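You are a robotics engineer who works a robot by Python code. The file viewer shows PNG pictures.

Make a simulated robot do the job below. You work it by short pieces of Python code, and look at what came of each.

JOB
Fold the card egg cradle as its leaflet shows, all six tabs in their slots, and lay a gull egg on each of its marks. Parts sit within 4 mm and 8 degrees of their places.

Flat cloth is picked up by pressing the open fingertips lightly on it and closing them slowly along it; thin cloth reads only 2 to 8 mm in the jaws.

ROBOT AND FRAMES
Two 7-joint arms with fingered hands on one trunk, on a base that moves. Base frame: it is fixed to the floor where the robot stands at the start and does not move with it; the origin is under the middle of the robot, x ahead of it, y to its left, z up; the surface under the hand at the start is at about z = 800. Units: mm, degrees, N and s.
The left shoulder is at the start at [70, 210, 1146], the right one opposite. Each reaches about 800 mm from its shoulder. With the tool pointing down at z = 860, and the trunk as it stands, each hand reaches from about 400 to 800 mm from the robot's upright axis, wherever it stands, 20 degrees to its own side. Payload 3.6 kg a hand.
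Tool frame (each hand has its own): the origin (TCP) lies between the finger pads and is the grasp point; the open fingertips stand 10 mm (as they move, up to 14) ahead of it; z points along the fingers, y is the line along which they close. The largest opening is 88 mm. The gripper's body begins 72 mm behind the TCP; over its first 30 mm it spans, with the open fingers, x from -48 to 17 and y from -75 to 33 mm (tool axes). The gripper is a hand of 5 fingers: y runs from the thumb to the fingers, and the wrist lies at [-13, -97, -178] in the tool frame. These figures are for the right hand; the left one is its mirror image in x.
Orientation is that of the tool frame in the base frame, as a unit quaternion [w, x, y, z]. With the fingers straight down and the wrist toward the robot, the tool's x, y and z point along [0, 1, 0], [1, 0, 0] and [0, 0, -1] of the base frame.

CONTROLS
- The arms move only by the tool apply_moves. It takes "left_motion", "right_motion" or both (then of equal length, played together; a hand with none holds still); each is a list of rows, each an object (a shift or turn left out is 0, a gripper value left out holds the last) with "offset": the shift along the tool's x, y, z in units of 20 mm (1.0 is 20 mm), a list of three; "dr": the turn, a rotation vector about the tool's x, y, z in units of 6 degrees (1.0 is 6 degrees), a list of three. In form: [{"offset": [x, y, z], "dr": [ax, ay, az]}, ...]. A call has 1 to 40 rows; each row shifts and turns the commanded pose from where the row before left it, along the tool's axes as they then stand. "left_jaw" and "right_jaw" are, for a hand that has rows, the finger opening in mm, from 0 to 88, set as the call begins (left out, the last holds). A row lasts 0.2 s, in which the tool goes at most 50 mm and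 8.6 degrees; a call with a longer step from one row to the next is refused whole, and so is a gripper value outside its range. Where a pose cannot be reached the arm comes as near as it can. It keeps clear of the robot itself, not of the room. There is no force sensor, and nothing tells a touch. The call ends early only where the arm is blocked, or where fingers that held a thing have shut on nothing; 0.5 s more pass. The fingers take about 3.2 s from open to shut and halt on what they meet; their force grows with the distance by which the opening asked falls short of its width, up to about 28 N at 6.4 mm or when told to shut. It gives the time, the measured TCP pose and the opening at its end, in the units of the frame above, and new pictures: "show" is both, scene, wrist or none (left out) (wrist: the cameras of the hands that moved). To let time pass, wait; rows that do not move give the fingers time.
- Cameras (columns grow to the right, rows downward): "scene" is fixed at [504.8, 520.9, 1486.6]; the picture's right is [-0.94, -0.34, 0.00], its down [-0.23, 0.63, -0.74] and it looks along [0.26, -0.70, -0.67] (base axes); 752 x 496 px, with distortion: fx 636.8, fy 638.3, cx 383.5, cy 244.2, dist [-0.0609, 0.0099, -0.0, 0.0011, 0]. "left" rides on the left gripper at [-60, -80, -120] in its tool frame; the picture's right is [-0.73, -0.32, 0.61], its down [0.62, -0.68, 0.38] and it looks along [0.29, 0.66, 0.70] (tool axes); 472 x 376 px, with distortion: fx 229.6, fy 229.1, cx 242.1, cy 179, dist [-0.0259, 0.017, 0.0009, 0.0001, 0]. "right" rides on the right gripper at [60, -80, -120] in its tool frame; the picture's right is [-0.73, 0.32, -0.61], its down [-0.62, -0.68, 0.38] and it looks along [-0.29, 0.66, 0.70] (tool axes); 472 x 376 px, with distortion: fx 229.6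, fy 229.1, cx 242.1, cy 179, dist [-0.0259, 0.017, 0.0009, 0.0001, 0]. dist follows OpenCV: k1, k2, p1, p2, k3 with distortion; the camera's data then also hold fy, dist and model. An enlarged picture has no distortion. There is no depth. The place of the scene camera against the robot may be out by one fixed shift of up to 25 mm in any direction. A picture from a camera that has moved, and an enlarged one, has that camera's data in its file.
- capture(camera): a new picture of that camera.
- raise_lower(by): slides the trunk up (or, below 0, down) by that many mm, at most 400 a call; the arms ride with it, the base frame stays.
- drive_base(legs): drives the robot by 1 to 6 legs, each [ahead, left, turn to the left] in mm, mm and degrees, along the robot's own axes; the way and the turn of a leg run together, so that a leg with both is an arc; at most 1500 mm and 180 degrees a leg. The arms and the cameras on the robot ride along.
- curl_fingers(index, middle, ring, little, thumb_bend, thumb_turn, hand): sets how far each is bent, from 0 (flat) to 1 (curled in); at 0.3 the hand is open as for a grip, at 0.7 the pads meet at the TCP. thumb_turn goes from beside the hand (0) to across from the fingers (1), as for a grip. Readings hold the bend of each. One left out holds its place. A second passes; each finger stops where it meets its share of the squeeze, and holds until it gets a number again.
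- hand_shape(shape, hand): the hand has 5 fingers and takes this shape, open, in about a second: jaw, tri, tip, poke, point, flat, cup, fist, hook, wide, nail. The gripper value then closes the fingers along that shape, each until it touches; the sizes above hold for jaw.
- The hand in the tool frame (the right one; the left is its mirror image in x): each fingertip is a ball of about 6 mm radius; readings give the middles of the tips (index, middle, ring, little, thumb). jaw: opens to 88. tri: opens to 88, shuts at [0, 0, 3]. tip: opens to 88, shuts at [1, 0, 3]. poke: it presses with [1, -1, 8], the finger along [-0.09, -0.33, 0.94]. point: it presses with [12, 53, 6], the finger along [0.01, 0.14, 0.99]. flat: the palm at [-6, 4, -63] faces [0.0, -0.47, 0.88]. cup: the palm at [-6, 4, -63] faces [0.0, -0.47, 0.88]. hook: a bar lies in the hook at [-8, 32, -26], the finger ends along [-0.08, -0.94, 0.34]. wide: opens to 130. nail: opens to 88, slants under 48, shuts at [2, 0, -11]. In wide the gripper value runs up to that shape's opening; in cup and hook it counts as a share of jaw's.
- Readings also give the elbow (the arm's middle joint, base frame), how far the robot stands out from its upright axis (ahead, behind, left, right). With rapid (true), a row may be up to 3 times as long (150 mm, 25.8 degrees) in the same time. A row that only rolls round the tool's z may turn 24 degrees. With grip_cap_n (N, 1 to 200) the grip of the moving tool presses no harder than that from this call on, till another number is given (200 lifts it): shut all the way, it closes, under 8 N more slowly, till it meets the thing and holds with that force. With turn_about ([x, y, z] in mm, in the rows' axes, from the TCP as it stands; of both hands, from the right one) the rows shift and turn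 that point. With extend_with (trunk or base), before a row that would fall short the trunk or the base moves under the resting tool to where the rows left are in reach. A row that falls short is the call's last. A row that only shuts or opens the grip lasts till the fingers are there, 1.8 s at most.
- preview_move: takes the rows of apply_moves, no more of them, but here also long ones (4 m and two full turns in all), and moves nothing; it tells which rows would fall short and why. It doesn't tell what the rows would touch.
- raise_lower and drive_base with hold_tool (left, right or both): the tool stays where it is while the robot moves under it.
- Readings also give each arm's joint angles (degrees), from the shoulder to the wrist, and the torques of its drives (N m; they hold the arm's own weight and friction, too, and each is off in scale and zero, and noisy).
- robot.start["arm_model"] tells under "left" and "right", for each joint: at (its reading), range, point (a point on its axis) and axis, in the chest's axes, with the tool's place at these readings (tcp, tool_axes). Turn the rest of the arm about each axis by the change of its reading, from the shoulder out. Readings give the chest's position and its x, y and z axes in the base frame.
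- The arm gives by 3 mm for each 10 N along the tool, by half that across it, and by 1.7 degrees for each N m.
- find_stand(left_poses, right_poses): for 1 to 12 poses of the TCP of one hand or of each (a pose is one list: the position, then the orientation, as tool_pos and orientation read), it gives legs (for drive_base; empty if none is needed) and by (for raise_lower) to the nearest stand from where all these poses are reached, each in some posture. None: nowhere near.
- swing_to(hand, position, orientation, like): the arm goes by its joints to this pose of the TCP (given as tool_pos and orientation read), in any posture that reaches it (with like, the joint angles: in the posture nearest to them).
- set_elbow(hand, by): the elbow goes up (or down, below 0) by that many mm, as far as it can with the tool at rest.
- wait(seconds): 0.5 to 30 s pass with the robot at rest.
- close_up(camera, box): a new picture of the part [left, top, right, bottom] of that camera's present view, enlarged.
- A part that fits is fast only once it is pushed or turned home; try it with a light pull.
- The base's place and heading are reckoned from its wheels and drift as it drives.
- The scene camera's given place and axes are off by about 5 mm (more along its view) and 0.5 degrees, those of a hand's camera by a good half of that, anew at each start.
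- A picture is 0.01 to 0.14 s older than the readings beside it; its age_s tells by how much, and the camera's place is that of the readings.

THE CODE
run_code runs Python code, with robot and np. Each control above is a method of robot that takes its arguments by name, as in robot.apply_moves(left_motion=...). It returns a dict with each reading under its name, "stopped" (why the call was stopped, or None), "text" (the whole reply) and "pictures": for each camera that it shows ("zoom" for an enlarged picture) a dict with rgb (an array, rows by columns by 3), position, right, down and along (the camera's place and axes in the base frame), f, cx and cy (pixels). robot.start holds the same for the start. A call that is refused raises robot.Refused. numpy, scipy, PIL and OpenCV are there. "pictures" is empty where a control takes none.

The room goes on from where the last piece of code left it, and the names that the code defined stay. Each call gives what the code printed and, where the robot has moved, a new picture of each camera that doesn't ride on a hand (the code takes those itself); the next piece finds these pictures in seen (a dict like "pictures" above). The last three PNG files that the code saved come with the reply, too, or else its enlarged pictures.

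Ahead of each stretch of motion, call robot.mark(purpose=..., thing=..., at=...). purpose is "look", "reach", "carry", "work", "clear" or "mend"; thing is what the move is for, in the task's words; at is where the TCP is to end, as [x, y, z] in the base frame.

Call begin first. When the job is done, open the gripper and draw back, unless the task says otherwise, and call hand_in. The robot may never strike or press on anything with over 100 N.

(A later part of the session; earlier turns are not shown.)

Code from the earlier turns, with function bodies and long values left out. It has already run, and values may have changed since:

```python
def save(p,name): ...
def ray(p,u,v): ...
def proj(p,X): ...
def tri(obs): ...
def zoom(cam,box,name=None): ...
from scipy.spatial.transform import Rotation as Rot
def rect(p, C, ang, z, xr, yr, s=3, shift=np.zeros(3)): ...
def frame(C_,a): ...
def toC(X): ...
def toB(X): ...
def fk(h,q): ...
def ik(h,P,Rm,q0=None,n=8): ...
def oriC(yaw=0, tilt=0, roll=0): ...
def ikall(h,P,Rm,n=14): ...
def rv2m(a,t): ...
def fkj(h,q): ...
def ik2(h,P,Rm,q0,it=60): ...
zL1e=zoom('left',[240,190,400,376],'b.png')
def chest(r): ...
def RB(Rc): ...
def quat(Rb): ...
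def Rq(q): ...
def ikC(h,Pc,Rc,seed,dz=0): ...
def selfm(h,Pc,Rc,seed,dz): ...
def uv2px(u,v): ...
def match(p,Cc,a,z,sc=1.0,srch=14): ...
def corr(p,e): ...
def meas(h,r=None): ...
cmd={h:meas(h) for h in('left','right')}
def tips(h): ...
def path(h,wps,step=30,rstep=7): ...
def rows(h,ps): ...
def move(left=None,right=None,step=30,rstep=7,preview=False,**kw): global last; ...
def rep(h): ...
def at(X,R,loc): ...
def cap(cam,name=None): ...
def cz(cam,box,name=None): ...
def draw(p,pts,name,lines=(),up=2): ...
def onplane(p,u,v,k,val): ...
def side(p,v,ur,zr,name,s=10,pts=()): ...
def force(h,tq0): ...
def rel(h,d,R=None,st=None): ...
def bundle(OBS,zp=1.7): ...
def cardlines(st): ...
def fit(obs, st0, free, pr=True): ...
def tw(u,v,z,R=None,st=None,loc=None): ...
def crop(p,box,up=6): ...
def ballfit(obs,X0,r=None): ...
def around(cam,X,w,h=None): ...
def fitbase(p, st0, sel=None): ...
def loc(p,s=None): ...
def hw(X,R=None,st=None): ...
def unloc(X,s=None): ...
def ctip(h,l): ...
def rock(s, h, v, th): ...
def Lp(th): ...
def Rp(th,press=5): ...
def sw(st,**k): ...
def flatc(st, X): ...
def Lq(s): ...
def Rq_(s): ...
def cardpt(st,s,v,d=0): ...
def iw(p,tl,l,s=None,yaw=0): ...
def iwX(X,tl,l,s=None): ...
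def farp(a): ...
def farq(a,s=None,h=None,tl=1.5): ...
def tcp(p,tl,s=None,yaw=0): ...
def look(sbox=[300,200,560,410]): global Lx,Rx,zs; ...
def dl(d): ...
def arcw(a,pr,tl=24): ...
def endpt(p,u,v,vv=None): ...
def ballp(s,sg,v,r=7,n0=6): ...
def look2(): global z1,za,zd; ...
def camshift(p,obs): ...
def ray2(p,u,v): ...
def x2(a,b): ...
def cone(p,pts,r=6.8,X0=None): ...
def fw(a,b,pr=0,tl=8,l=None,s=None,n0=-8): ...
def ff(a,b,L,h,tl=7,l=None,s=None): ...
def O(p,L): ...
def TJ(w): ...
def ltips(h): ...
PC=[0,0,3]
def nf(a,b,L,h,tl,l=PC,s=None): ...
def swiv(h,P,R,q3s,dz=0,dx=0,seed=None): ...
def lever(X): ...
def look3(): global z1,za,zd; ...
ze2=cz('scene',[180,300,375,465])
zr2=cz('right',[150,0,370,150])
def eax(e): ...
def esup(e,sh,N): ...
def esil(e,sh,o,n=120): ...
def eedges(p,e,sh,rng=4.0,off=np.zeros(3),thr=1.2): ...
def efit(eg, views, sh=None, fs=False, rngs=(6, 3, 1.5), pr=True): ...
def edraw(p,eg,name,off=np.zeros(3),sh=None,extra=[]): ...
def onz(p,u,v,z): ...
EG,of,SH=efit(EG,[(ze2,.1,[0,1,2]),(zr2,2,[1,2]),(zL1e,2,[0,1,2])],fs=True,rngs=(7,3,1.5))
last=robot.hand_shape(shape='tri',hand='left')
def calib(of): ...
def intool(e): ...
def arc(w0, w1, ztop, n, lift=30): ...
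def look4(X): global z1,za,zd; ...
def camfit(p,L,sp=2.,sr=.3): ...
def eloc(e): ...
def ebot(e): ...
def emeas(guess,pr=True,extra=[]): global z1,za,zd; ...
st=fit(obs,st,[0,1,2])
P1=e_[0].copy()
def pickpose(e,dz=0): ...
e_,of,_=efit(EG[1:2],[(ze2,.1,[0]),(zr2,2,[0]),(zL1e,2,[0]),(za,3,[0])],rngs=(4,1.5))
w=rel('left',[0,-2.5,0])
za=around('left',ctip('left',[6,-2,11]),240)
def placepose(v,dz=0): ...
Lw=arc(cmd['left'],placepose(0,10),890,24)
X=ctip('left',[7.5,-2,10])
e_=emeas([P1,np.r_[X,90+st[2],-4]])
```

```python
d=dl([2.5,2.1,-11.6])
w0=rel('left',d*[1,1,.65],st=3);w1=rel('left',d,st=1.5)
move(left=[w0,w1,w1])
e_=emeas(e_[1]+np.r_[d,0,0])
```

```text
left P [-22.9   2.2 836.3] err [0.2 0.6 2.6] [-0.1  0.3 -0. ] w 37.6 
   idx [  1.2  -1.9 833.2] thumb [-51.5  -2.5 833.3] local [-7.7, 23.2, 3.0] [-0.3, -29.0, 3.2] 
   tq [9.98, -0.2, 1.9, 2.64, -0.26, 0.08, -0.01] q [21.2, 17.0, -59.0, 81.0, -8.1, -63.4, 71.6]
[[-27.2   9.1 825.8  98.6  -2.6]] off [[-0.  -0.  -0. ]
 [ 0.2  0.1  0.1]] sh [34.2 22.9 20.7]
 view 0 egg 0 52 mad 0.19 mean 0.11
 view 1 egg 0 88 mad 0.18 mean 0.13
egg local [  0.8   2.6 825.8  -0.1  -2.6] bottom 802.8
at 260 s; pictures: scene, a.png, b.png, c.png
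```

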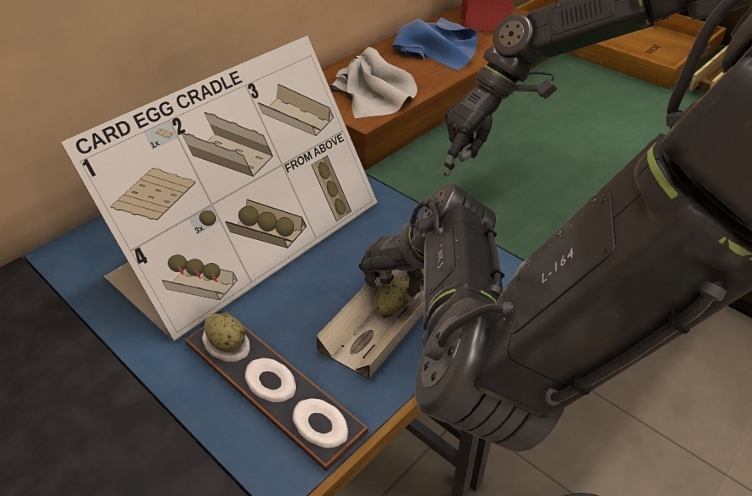

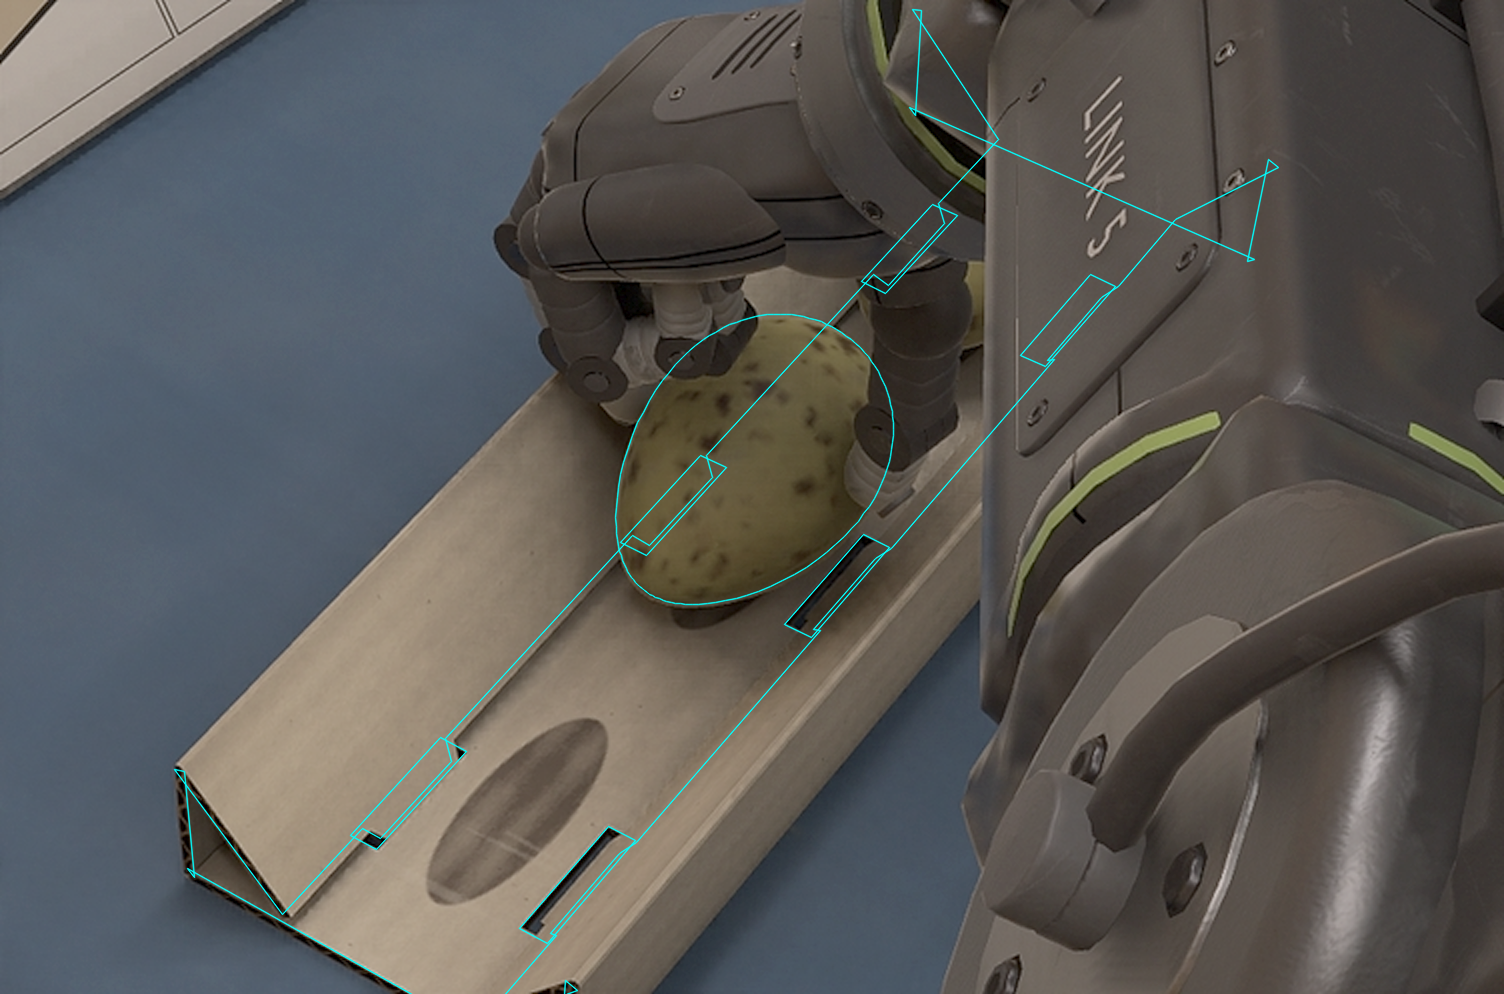

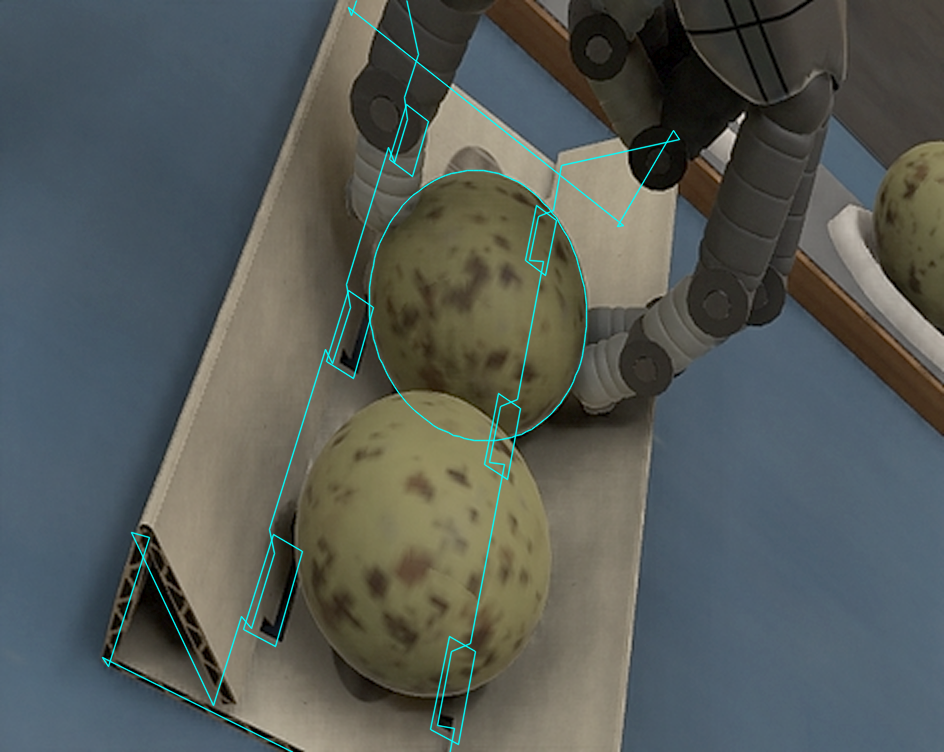

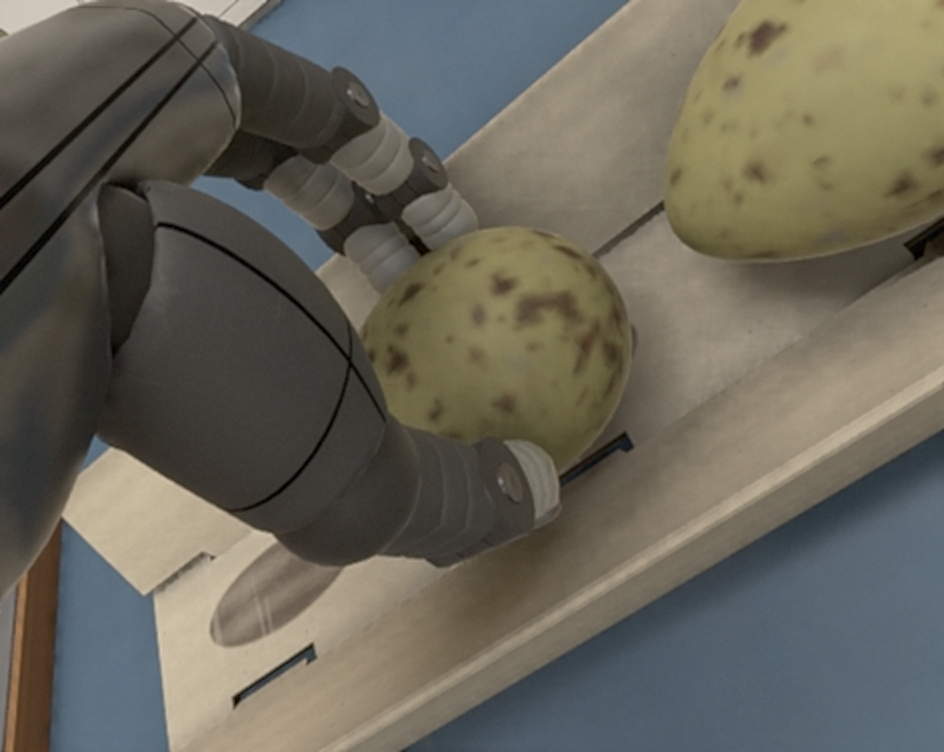

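```python
w0=rel('left',dl([-0.4,-0.7,3]));w1=rel('left',dl([-1.3,-2.2,3]));w2=rel('left',dl([-1.3,-2.2,0.3]),st=1.4)
move(left=[w0,w1,w2,w2])
e_=emeas(e_[0]+np.r_[dl([-1.3,-2.2,0]),0,0])
```

```text
left P [-25.6  -0.3 837.1] err [-1.6  0.4  3.1] [-0.1  0.3 -0. ] w 37.6 
   idx [ -1.5  -4.4 834. ] thumb [-54.2  -5.  834.1] local [-7.7, 23.2, 3.0] [-0.3, -29.0, 3.2] 
   tq [10.3, -0.34, 1.98, 3.04, -0.31, 0.11, -0.03] q [21.5, 17.1, -59.9, 81.1, -8.0, -63.7, 72.4]
[[-28.5   6.7 826.   99.4  -3.3]] off [[-0.  -0.  -0. ]
 [ 0.1  0.   0. ]] sh [34.2 22.9 20.7]
 view 0 egg 0 53 mad 0.22 mean 0.13
 view 1 egg 0 78 mad 0.12 mean 0.05
egg local [ -0.8   0.4 826.    0.7  -3.3] bottom 803.0
at 261 s; pictures: scene, a.png, b.png, c.png
```

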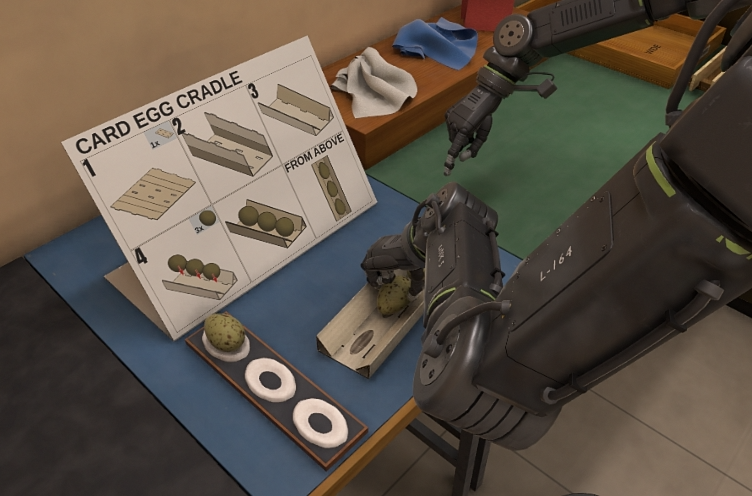

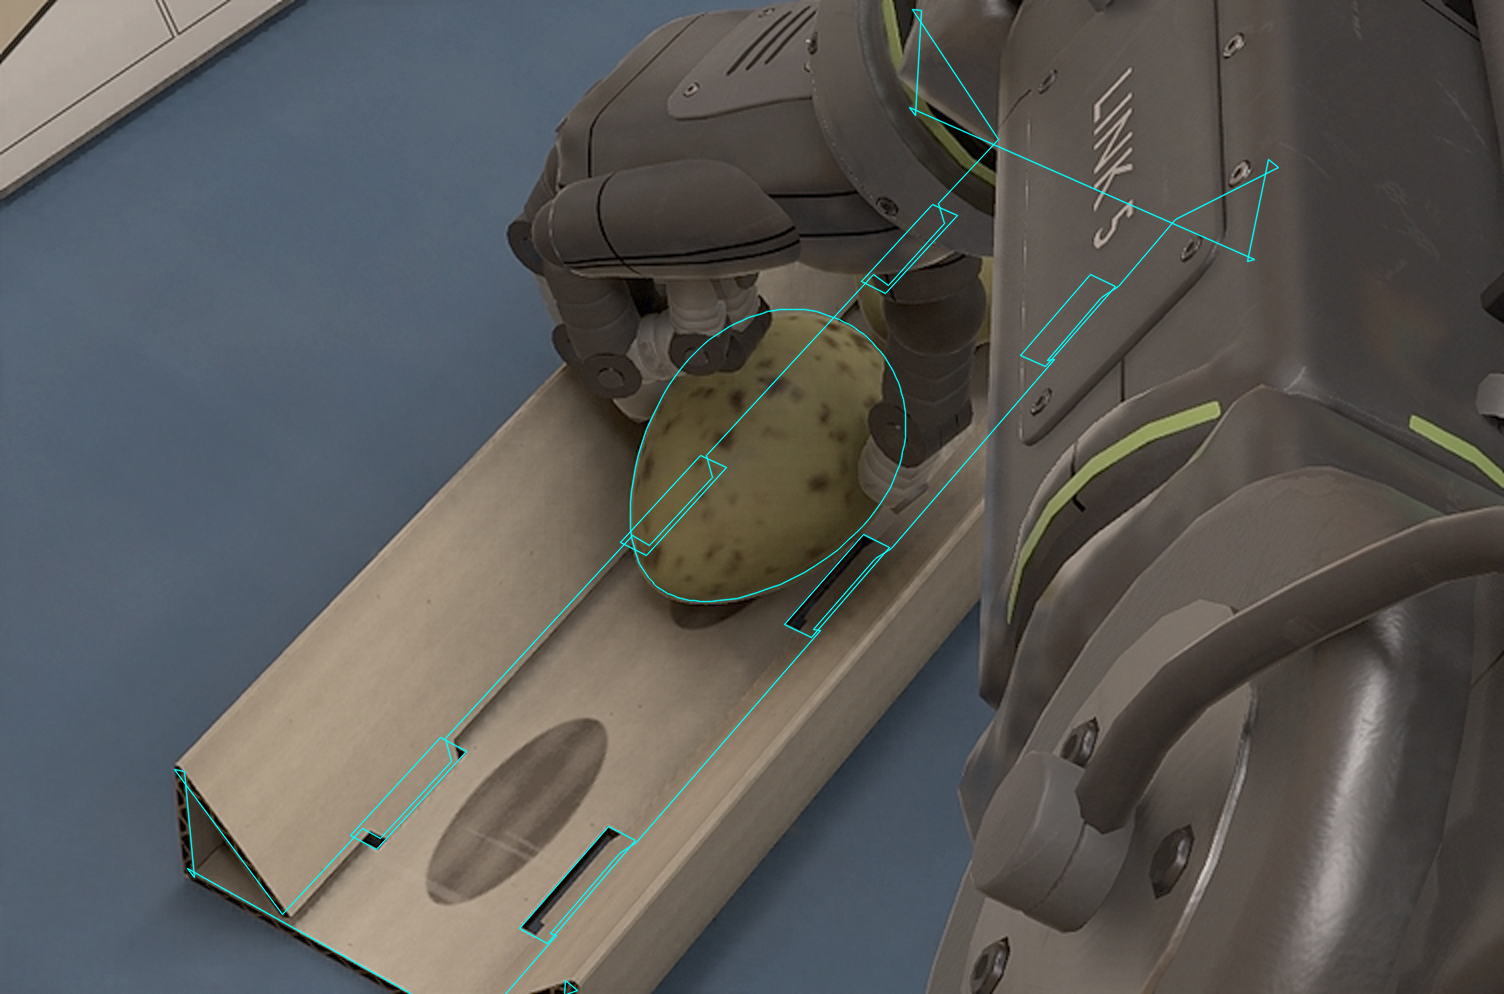

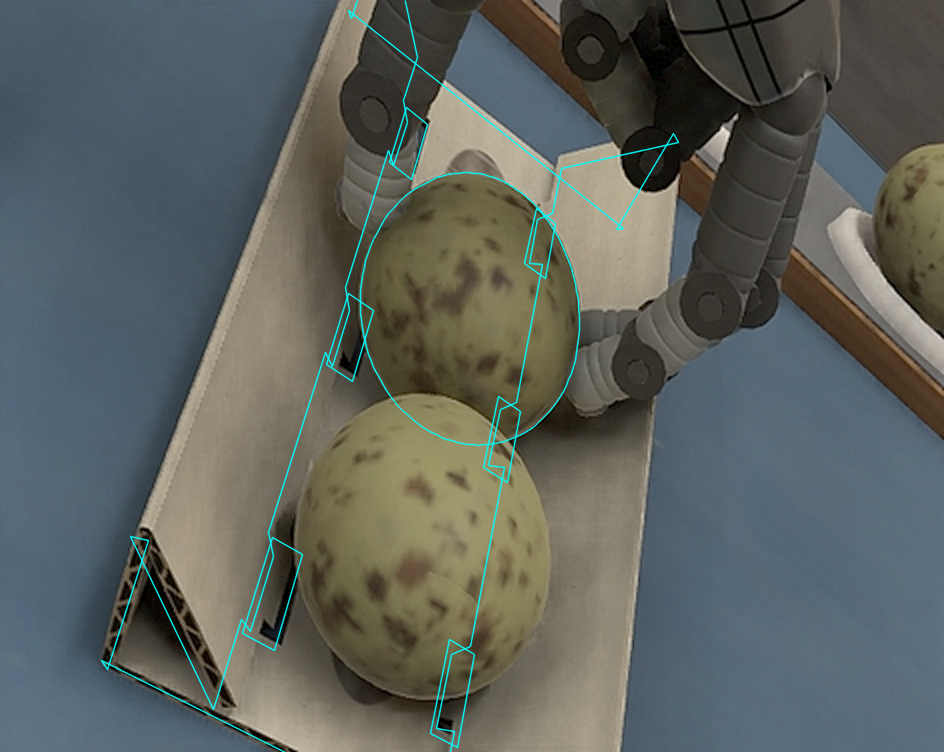

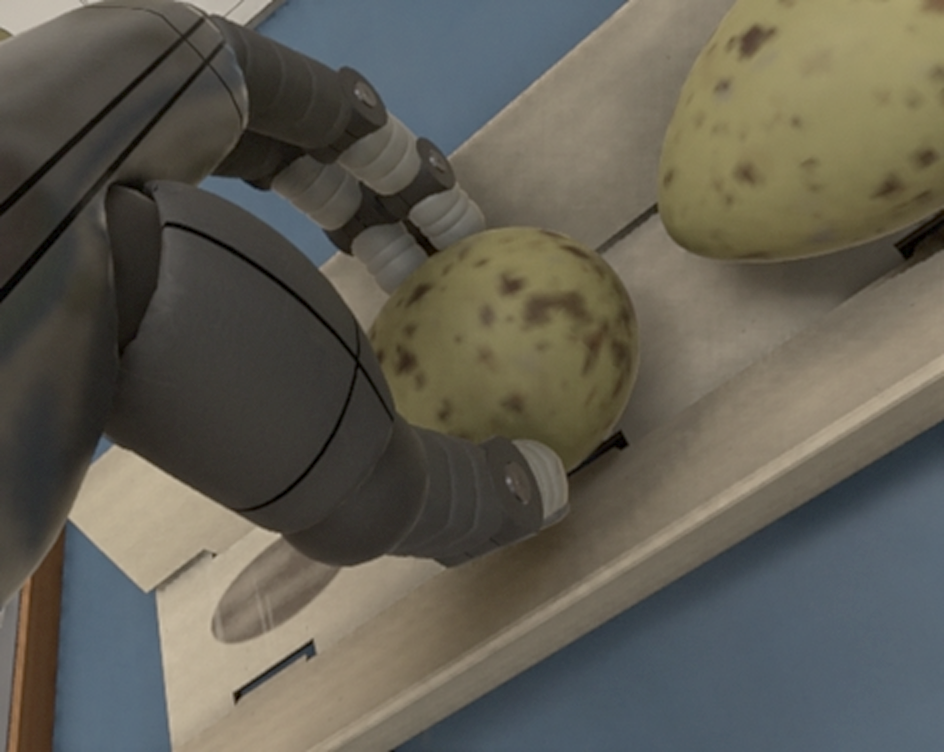

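```python
robot.mark(purpose='clear',thing='second gull egg',at=toB(cmd['left'][0]+[0,0,41]).tolist())
move(left=[rel('left',[0,0,0.3]),rel('left',[0,0,1]),rel('left',[0,0,1.2])],left_jaw=48);print(last['left_fingertips'])
e_=emeas(e_,pr=False)
if last['left_gripper_width']>45: move(left=[rel('left',dl([-0.5,0,7]),st=2.7),rel('left',dl([-0.5,0,40]),st=11)])
e_=emeas([P1,e_[0]])
```

```text
left P [-23.1  -0.8 836.3] err [ 0.9 -0.1  1.1] [-0.1  0.3 -0. ] w 48.2 
   idx [  7.9  -2.7 832.3] thumb [-54.1  -4.7 833.4] local [-6.6, 30.4, 3.8] [0.8, -31.2, 3.1] 
   tq [11.38, -0.67, 2.33, 4.07, -0.61, 0.16, 0.01] q [21.6, 16.9, -59.9, 80.7, -8.0, -63.6, 72.4]
[[-6.6, 30.4, 3.8], [6.9, 29.6, 3.4], [20.6, -6.2, -47.9], [31.2, -7.5, -53.4], [0.8, -31.2, 3.1]]
egg local [  0.2   0.4 825.9   1.5  -2.4] bottom 802.8
left P [-25.1  -1.3 876.8] err [-0.6 -0.5  1.6] [-0.1  0.3 -0. ] w 48.2 
   idx [  5.9  -3.2 872.8] thumb [-56.1  -5.2 873.9] local [-6.6, 30.4, 3.8] [0.8, -31.2, 3.1] 
   tq [11.6, -0.04, 2.59, 4.45, -0.51, 0.12, -0.01] q [22.0, 18.9, -58.3, 89.9, -5.7, -70.8, 69.5]
[[-15.  -74.2 827.   99.3  -6.3]
 [-28.1   6.8 825.9 100.1  -2.7]] off [[-0.  -0.  -0. ]
 [ 0.2  0.1  0. ]] sh [34.2 22.9 20.7]
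 view 0 egg 0 21 mad 0.13 mean -0.00
 view 0 egg 1 94 mad 0.18 mean 0.09
 view 1 egg 0 85 mad 0.23 mean 0.15
 view 1 egg 1 89 mad 0.16 mean 0.11
egg local [  0.3 -81.5 827.    0.6  -6.3] bottom 804.3
egg local [ -0.4   0.5 825.9   1.3  -2.7] bottom 802.8
at 265 s; pictures: scene, a.png, b.png, c.png
```

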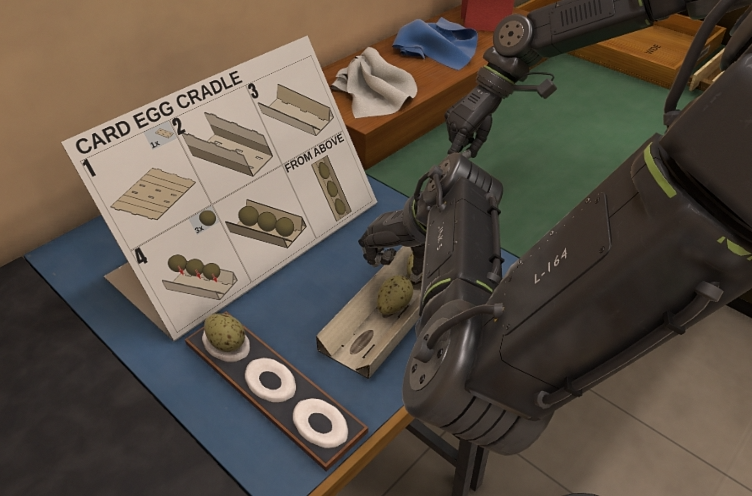

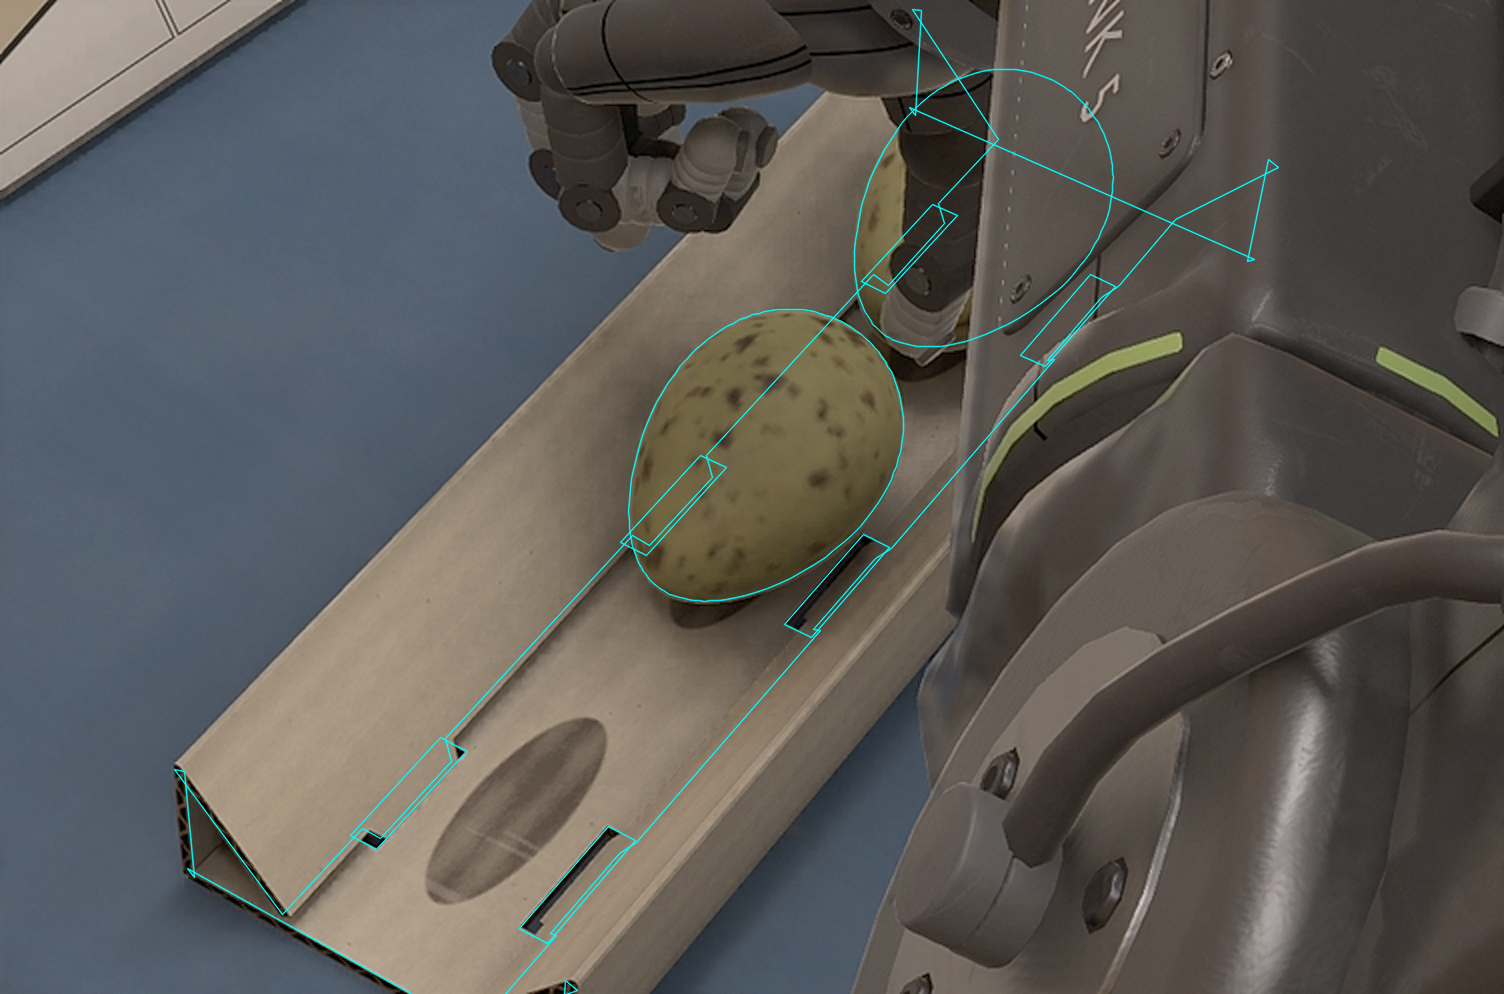

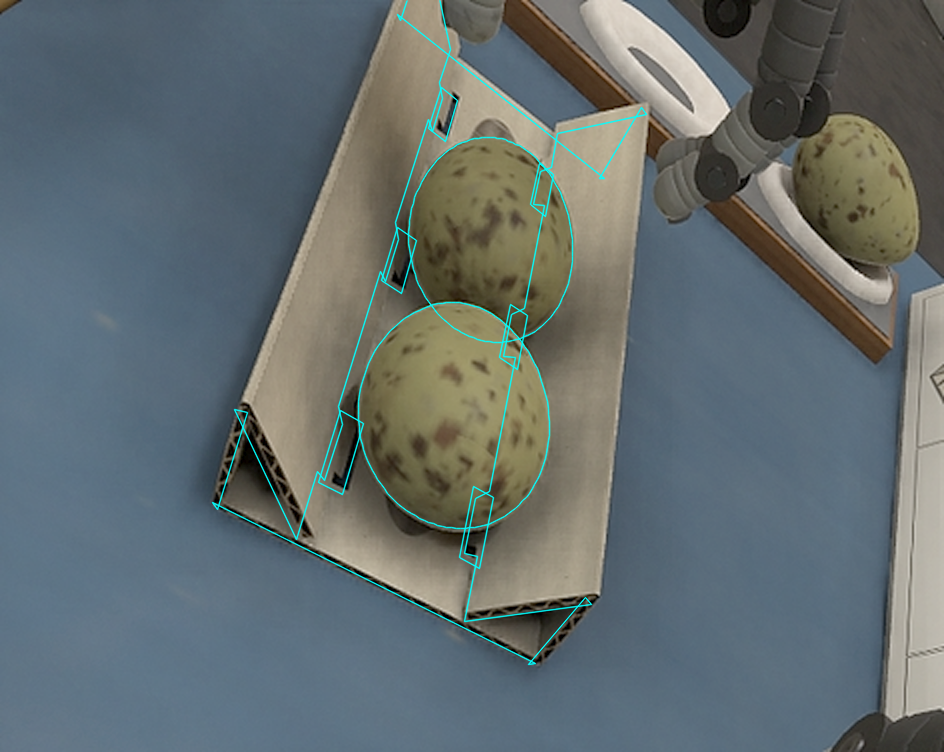

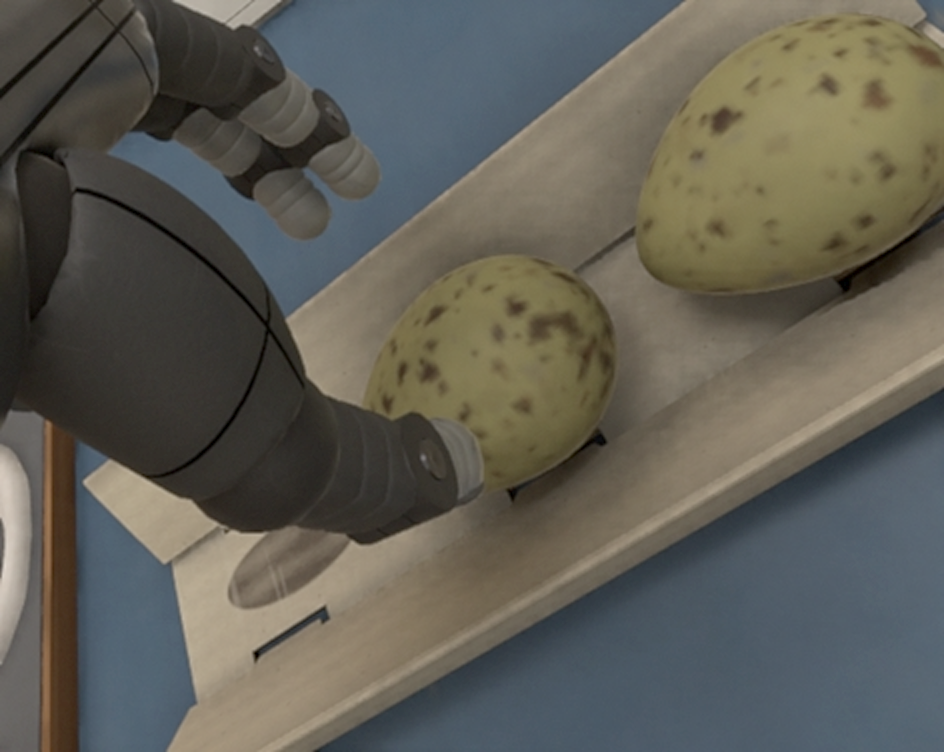

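```python
P2=e_[1].copy()
def pickpose(e,dz=0):
    R=oriC(-90+e[3]);return (at(e[:3]-5.5*eax(e)+[0,-3.5,7.8+dz],R,PC),R)
def glide(w0,w1,n,zlead=0.):
    P0,R0=w0[:2];P1,R1=w1[:2];rv=Rot.from_matrix(R0.T@R1).as_rotvec();sm=lambda x:(lambda y:y*y*(3-2*y))(np.clip(x,0,1));out=[]
    for t in np.linspace(0,1,n+1)[1:]:
        h=sm((t-max(zlead,0))/(1-abs(zlead)));g=sm(t);out.append((np.r_[P0[:2]+(P1[:2]-P0[:2])*h,P0[2]+(P1[2]-P0[2])*g],R0@Rot.from_rotvec(rv*h).as_matrix()))
    return out
Lw=glide(cmd['left'],pickpose(EG[2],195),19)
move(left=Lw+[pickpose(EG[2],165)],rstep=8.5,step=45,preview=True)
```

```text
every row is in reach
left fingertips at the last pose, as now bent (base frame): [[890.0, 34.0, 1009.0], [902.0, 28.0, 1009.0], [929.0, 56.0, 1058.0], [939.0, 53.0, 1064.0], [920.0, 87.0, 1009.0]]
at 265 s; pictures: scene
```

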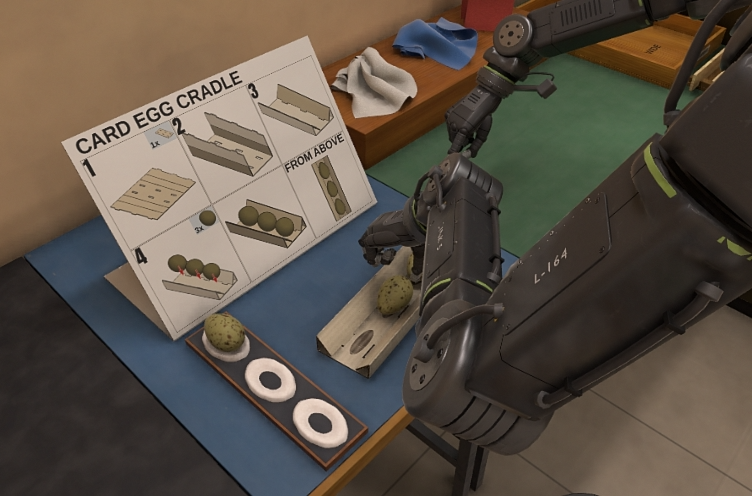

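```python
move(right=[rel('right',[0,0,165])],preview=True)
robot.mark(purpose='reach',thing='third gull egg',at=toB(pickpose(EG[2])[0]).tolist())
move(left=Lw,rstep=8.5,step=45,left_jaw=64)
c0=last['chest position'][2]
last=robot.raise_lower(by=-160,hold_tool='right');print(last['stopped'],last['chest position'][2]-c0)
cmd['left']=(cmd['left'][0]+[0,0,-160],cmd['left'][1]);rep('left');rep('right')
za=around('left',EG[2,:3],220)
e_,of,_=efit(EG[2:3],[(ze2,.1,[0]),(zr2,2,[0]),(zL1e,2,[0]),(za,3,[0])],rngs=(5,3,1.5));it=intool(e_[0]+np.r_[of[3],0,0]);print(it);edraw(za,e_,'c.png',of[3])
```

```text
every row is in reach
right fingertips at the last pose, as now bent (base frame): [[705.0, -321.0, 1056.0], [685.0, -380.0, 1104.0], [694.0, -389.0, 1109.0], [702.0, -395.0, 1112.0], [686.0, -340.0, 1079.0]]
left P [  87.9  216.3 1040.5] err [ 0.5  0.  -0.5] [-0.2  0.1 -0.1] w 64.6 
   idx [  80.2  178.5 1037.2] thumb [  88.3  255.3 1036.8] local [-7.7, 37.8, 3.5] [0.5, -39.0, 3.5] 
   tq [17.92, 2.22, 3.69, 1.17, 0.59, 0.05, 0.04] q [66.2, 38.3, -69.9, 45.8, 111.3, -78.8, -91.3]
None -157.9000000000001
left P [ 87.8 215.9 882.2] err [ 0.5 -0.4  1.2] [-0.2  0.1 -0.1] w 64.6 
   idx [ 80.2 178.1 878.9] thumb [ 88.3 254.9 878.5] local [-7.7, 37.8, 3.5] [0.5, -39.0, 3.5] 
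   tq [18.12, 1.53, 3.52, 0.81, 0.64, -0.03, -0.02] q [66.3, 38.2, -69.7, 45.6, 111.1, -79.0, -91.3]
right P [  49.7 -266.3  891.2] err [0.  1.3 0.9] [-0.1  0.2  0. ] w 0.0 
   idx [  51.6 -212.3  891.4] thumb [  41.9 -236.5  913.7] local [10.9, 52.9, -0.3] [14.7, 27.0, -22.5] 
   tq [13.48, 0.57, 6.14, 0.74, 0.5, 0.33, -0.12] q [71.6, 48.7, -87.1, 79.5, 111.7, -53.4, -58.5]
[[ 93.2 219.7 834.4   0.   -4.6]] off [[ 0.   0.  -0. ]
 [ 1.3 -0.6  2.2]
 [-1.2  0.8 -2.1]
 [-2.5 -1.   0.2]] sh [34.2 22.9 20.7]
 view 0 egg 0 71 mad 0.12 mean 0.03
 view 1 egg 0 107 mad 0.26 mean 0.00
 view 2 egg 0 120 mad 0.17 mean 0.04
 view 3 egg 0 75 mad 0.16 mean -0.01
[ 2.9 -3.  47.5 -0.   4.5]
at 273 s; pictures: scene, c.png
```

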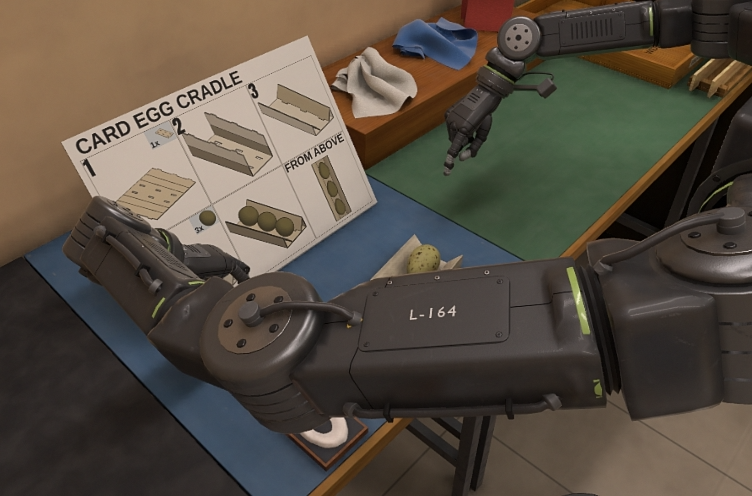

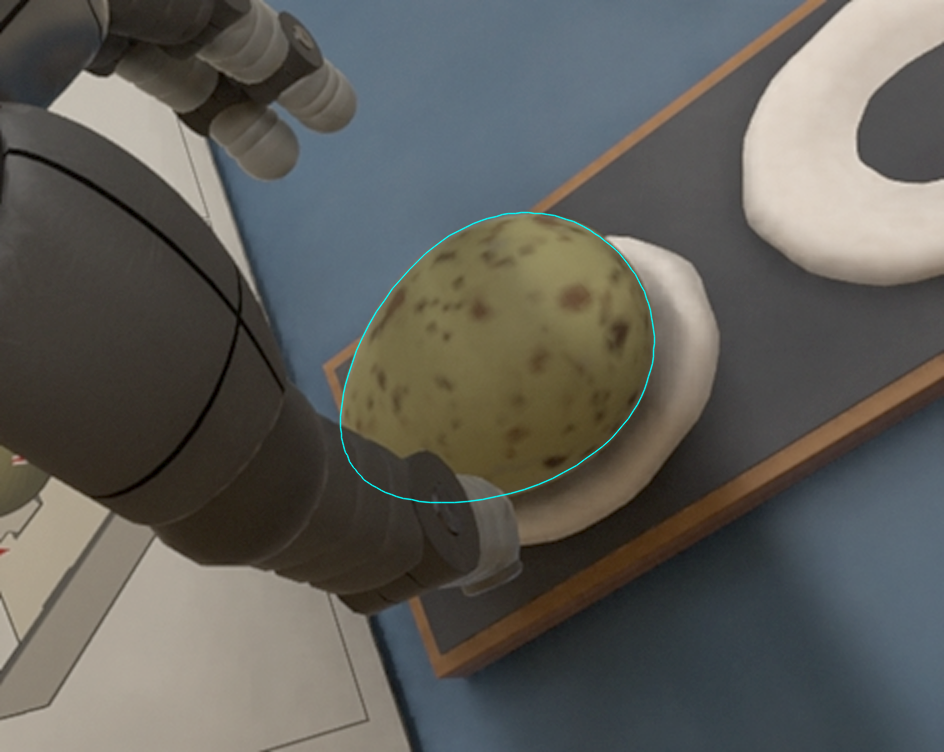

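```python
w=rel('left',cmd['left'][1]@(it[:3]-[5.7,-1.5,11]),st=7.5)
move(left=[w])
za=around('left',EG[2,:3],240)
e_,of,_=efit(EG[2:3],[(ze2,.1,[0]),(zr2,2,[0]),(zL1e,2,[0]),(za,3,[0])],rngs=(5,3,1.5),pr=False);it=intool(e_[0]+np.r_[of[3],0,0]);print(it);edraw(za,e_,'b.png',of[3])
if np.abs(it[:3]-[5.7,-1.5,11]).max()<2.5:
    move(left=[rel('left',[0,0,0])]*3,left_jaw=0,grip_cap_n=6);print(last['time'],last['left_fingertips'])
    robot.mark(purpose='carry',thing='third gull egg',at=toB(placepose(80.9)[0]).tolist())
    if 34<last['left_gripper_width']<43:
        move(left=[rel('left',[0,0,9],st=3)]);print(last['left_fingertips'])
    za=around('left',ctip('left',[6,-2,11]),240);edraw(za,[np.r_[meas('left')[0]+meas('left')[1]@[6,-3,11],0,-4]],'c.png')
```

```text
left P [ 86.4 216.2 845.5] err [ 1.9 -1.5  1.1] [-0.3 -0.1 -0.1] w 64.6 
   idx [ 78.7 178.4 842.2] thumb [ 86.8 255.2 841.8] local [-7.7, 37.8, 3.5] [0.5, -39.0, 3.5] 
   tq [18.08, 1.68, 3.25, 0.56, 0.55, 0.02, -0.01] q [65.0, 35.5, -73.5, 39.3, 114.4, -76.5, -96.8]
[ 6.3 -0.2 13.3 -0.1  4.6]
left P [ 86.5 216.4 845.5] err [ 2.  -1.3  1.1] [-0.2 -0.   0. ] w 37.7 
   idx [ 78.7 193.2 841.2] thumb [ 85.6 244.1 842. ] local [-7.9, 23.2, 4.4] [-0.8, -27.7, 3.4] 
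   tq [17.67, 1.67, 2.74, 0.25, 0.28, -0.03, -0.01] q [65.0, 35.3, -73.4, 39.0, 114.4, -76.6, -97.0]
276.6 [[-7.9, 23.2, 4.4], [5.7, 23.9, 3.2], [21.1, -5.9, -52.9], [29.5, -7.2, -58.3], [-0.8, -27.7, 3.4]]
left P [ 84.6 217.2 852.6] err [ 0.2 -0.5 -0.8] [-0.2 -0.   0. ] w 37.4 
   idx [ 76.8 194.  848.3] thumb [ 84.1 245.2 849.8] local [-7.9, 23.2, 4.4] [-0.5, -28.0, 2.7] 
   tq [18.96, 2.29, 3.48, 0.98, 0.64, -0.03, 0.04] q [65.2, 36.7, -73.3, 41.8, 114.1, -76.4, -95.2]
[[-7.9, 23.2, 4.4], [5.7, 23.9, 3.2], [20.6, -3.8, -54.5], [31.4, -4.6, -58.8], [-0.5, -28.0, 2.7]]
at 278 s; pictures: scene, b.png, c.png
```

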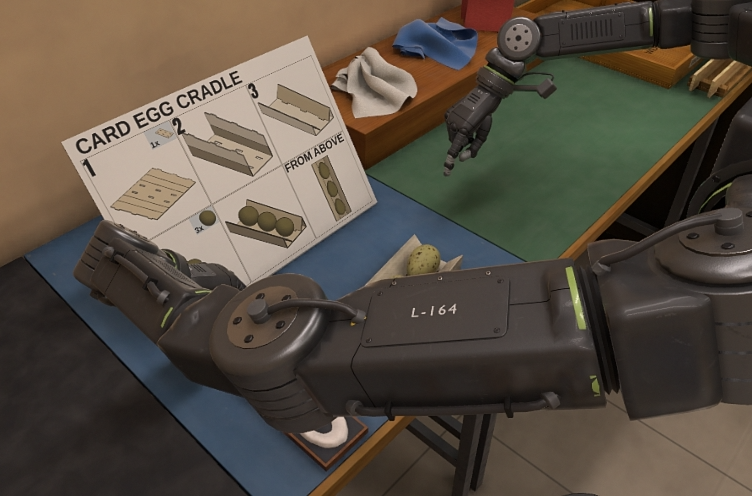

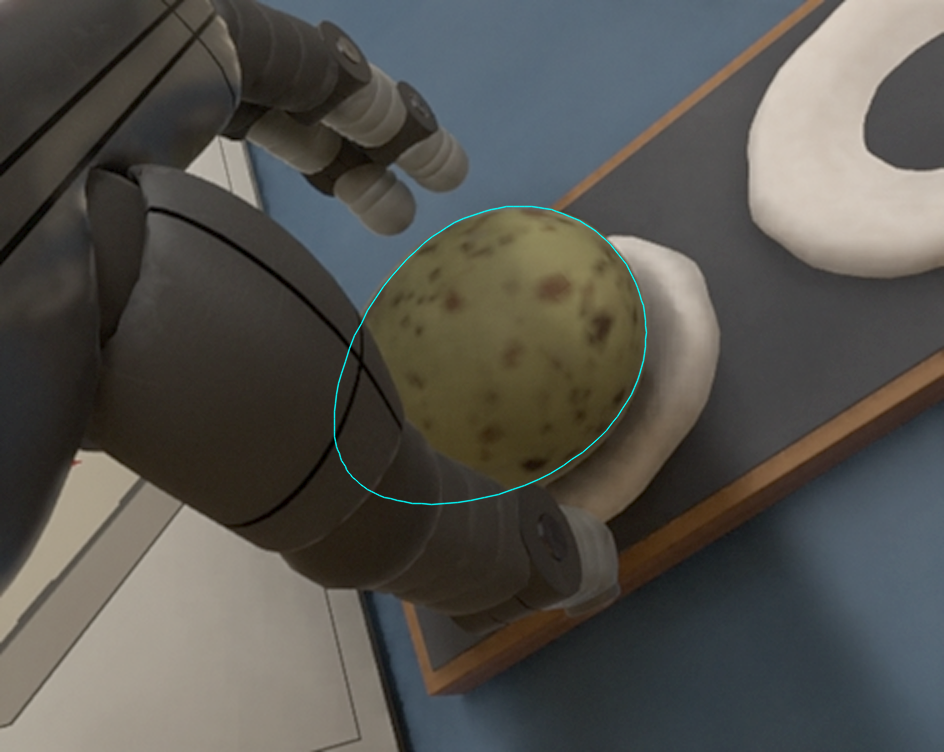

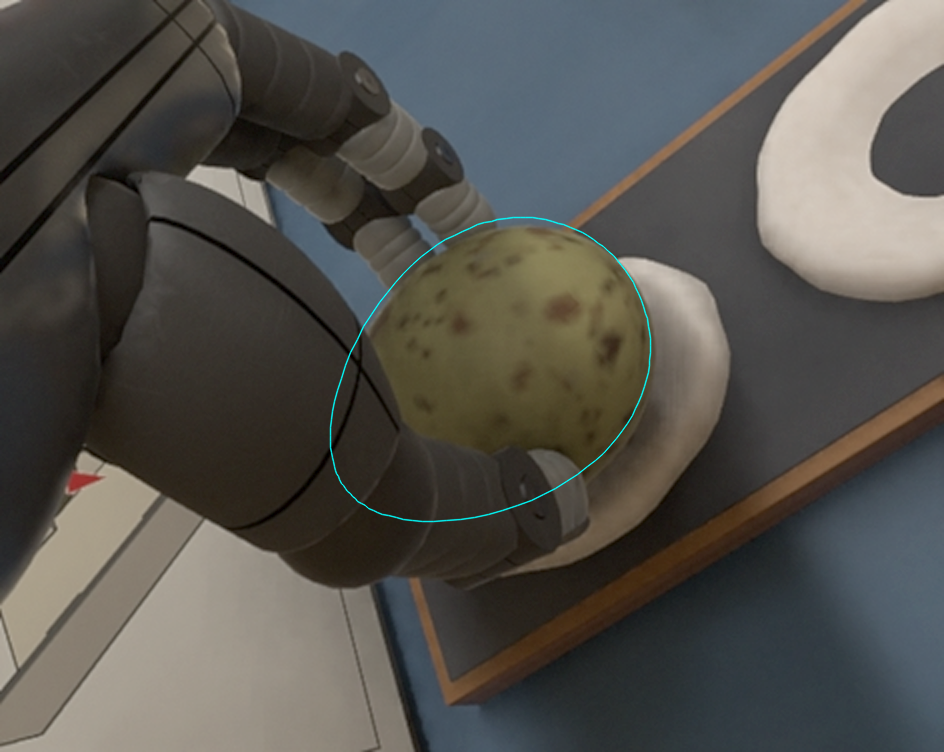

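```python
c0=last['chest position'][2]
last=robot.raise_lower(by=95,hold_tool='right');print(last['stopped'],last['chest position'][2]-c0)
cmd['left']=(cmd['left'][0]+[0,0,95],cmd['left'][1]);rep('left');rep('right')
def placepose(v,dz=0):
    R=oriC(st[2]);return (at(loc([2.8,v-7.2,833+dz]),R,PC),R)
Lw=glide(cmd['left'],placepose(80.9,30),19,-.15)[:-1]+[placepose(80.9,10)+(5,)]
print(np.array([w[0] for w in Lw]))
move(left=Lw+[placepose(80.9)],rstep=9.5,step=45,preview=True)
za=around('left',ctip('left',[6,-2,11]),240);edraw(za,[np.r_[meas('left')[0]+meas('left')[1]@[6,-3,11],0,-4]],'c.png')
```

```text
None 94.0
left P [ 85.9 217.  947.8] err [ 1.4 -0.7 -0.6] [-0.4  0.   0. ] w 37.4 
   idx [ 78.1 193.8 943.6] thumb [ 85.4 245.  944.9] local [-7.9, 23.2, 4.4] [-0.5, -28.0, 2.7] 
   tq [19.15, 1.92, 3.11, 0.71, 0.71, -0.04, 0.01] q [65.7, 36.7, -74.5, 41.7, 115.1, -76.1, -95.5]
right P [  50.3 -266.5  889.5] err [ 0.7  1.  -0.8] [-0.1  0.2  0. ] w 0.0 
   idx [  52.3 -212.5  889.7] thumb [  42.6 -236.7  912. ] local [10.9, 52.9, -0.3] [14.7, 27.0, -22.5] 
   tq [13.57, 1.34, 5.18, 1.1, 0.4, 0.28, -0.09] q [61.8, 41.8, -87.3, 66.5, 114.6, -47.8, -70.7]
[[ 83.2 216.2 947.8]
 [ 79.4 211.9 945.9]
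 [ 73.6 205.2 942.9]
 [ 66.  196.5 939. ]
 [ 57.  186.2 934.3]
 [ 46.9 174.7 929. ]
 [ 36.2 162.4 923.1]
 [ 25.  149.7 916.9]
 [ 13.9 136.9 910.5]
 [  3.1 124.5 904. ]
 [ -7.1 112.8 897.5]
 [-16.3 102.3 891.3]
 [-24.1  93.4 885.5]
 [-30.2  86.4 880.1]
 [-34.3  81.7 875.4]
 [-36.   79.7 871.5]
 [-36.1  79.7 868.5]
 [-36.1  79.7 866.7]
 [-36.1  79.7 846. ]]
every row is in reach
left fingertips at the last pose, as now bent (base frame): [[760.0, -33.0, 832.0], [765.0, -19.0, 833.0], [741.0, 2.0, 891.0], [743.0, 12.0, 895.0], [713.0, -13.0, 833.0]]
at 280 s; pictures: scene, c.png
```

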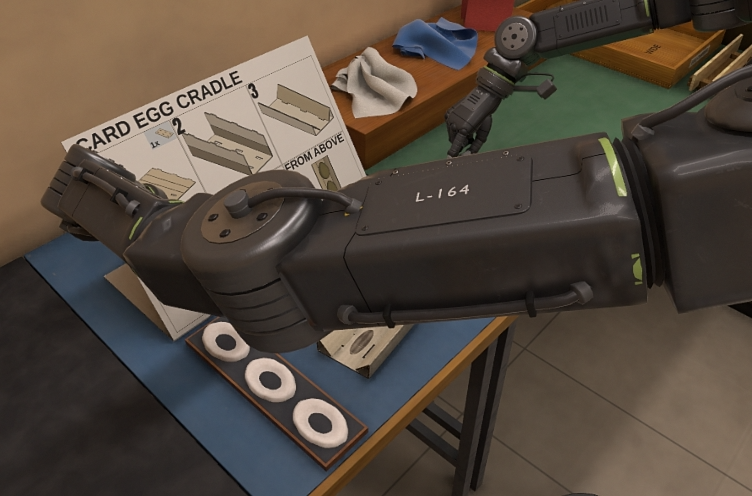

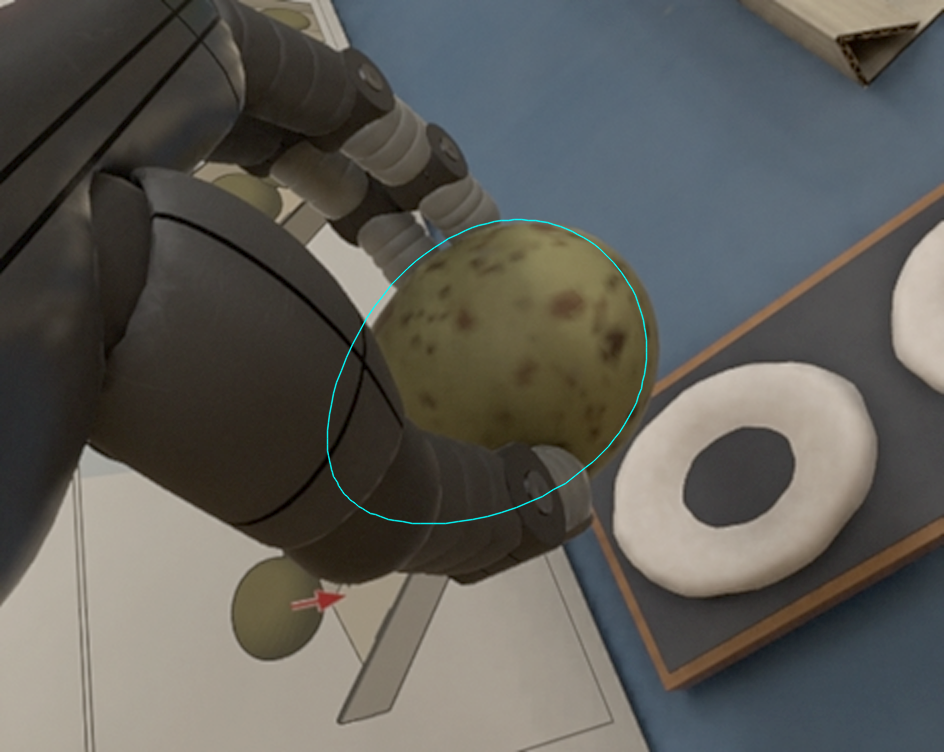

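```python
Lw=glide(cmd['left'],placepose(80.9,30),21,-.15)[:-2]+[placepose(80.9,9)+(5,)]
move(left=Lw,rstep=8.5,step=45)
X=ctip('left',[7,-3,10])
z1=around('scene',loc([0,20,815]),200);zd=around('right',loc([0,0,820]),180);za=around('left',X,260)
draw(z1,[],'a.png',cardlines(st));draw(zd,[],'b.png');draw(za,[],'c.png')
```

```text
left P [-35.7  78.  844.7] err [ 0.3 -1.6 -0.3] [-0.2 -0.  -0.1] w 37.5 
   idx [-12.   75.2 841.7] thumb [-63.3  73.3 842. ] local [-6.4, 23.0, 3.0] [-0.5, -28.0, 2.7] 
   tq [12.36, 1.57, 3.72, 2.85, -0.62, 0.16, 0.0] q [35.5, 39.8, -76.0, 104.0, 6.9, -70.0, 83.3]
at 286 s; pictures: scene, a.png, b.png, c.png
```

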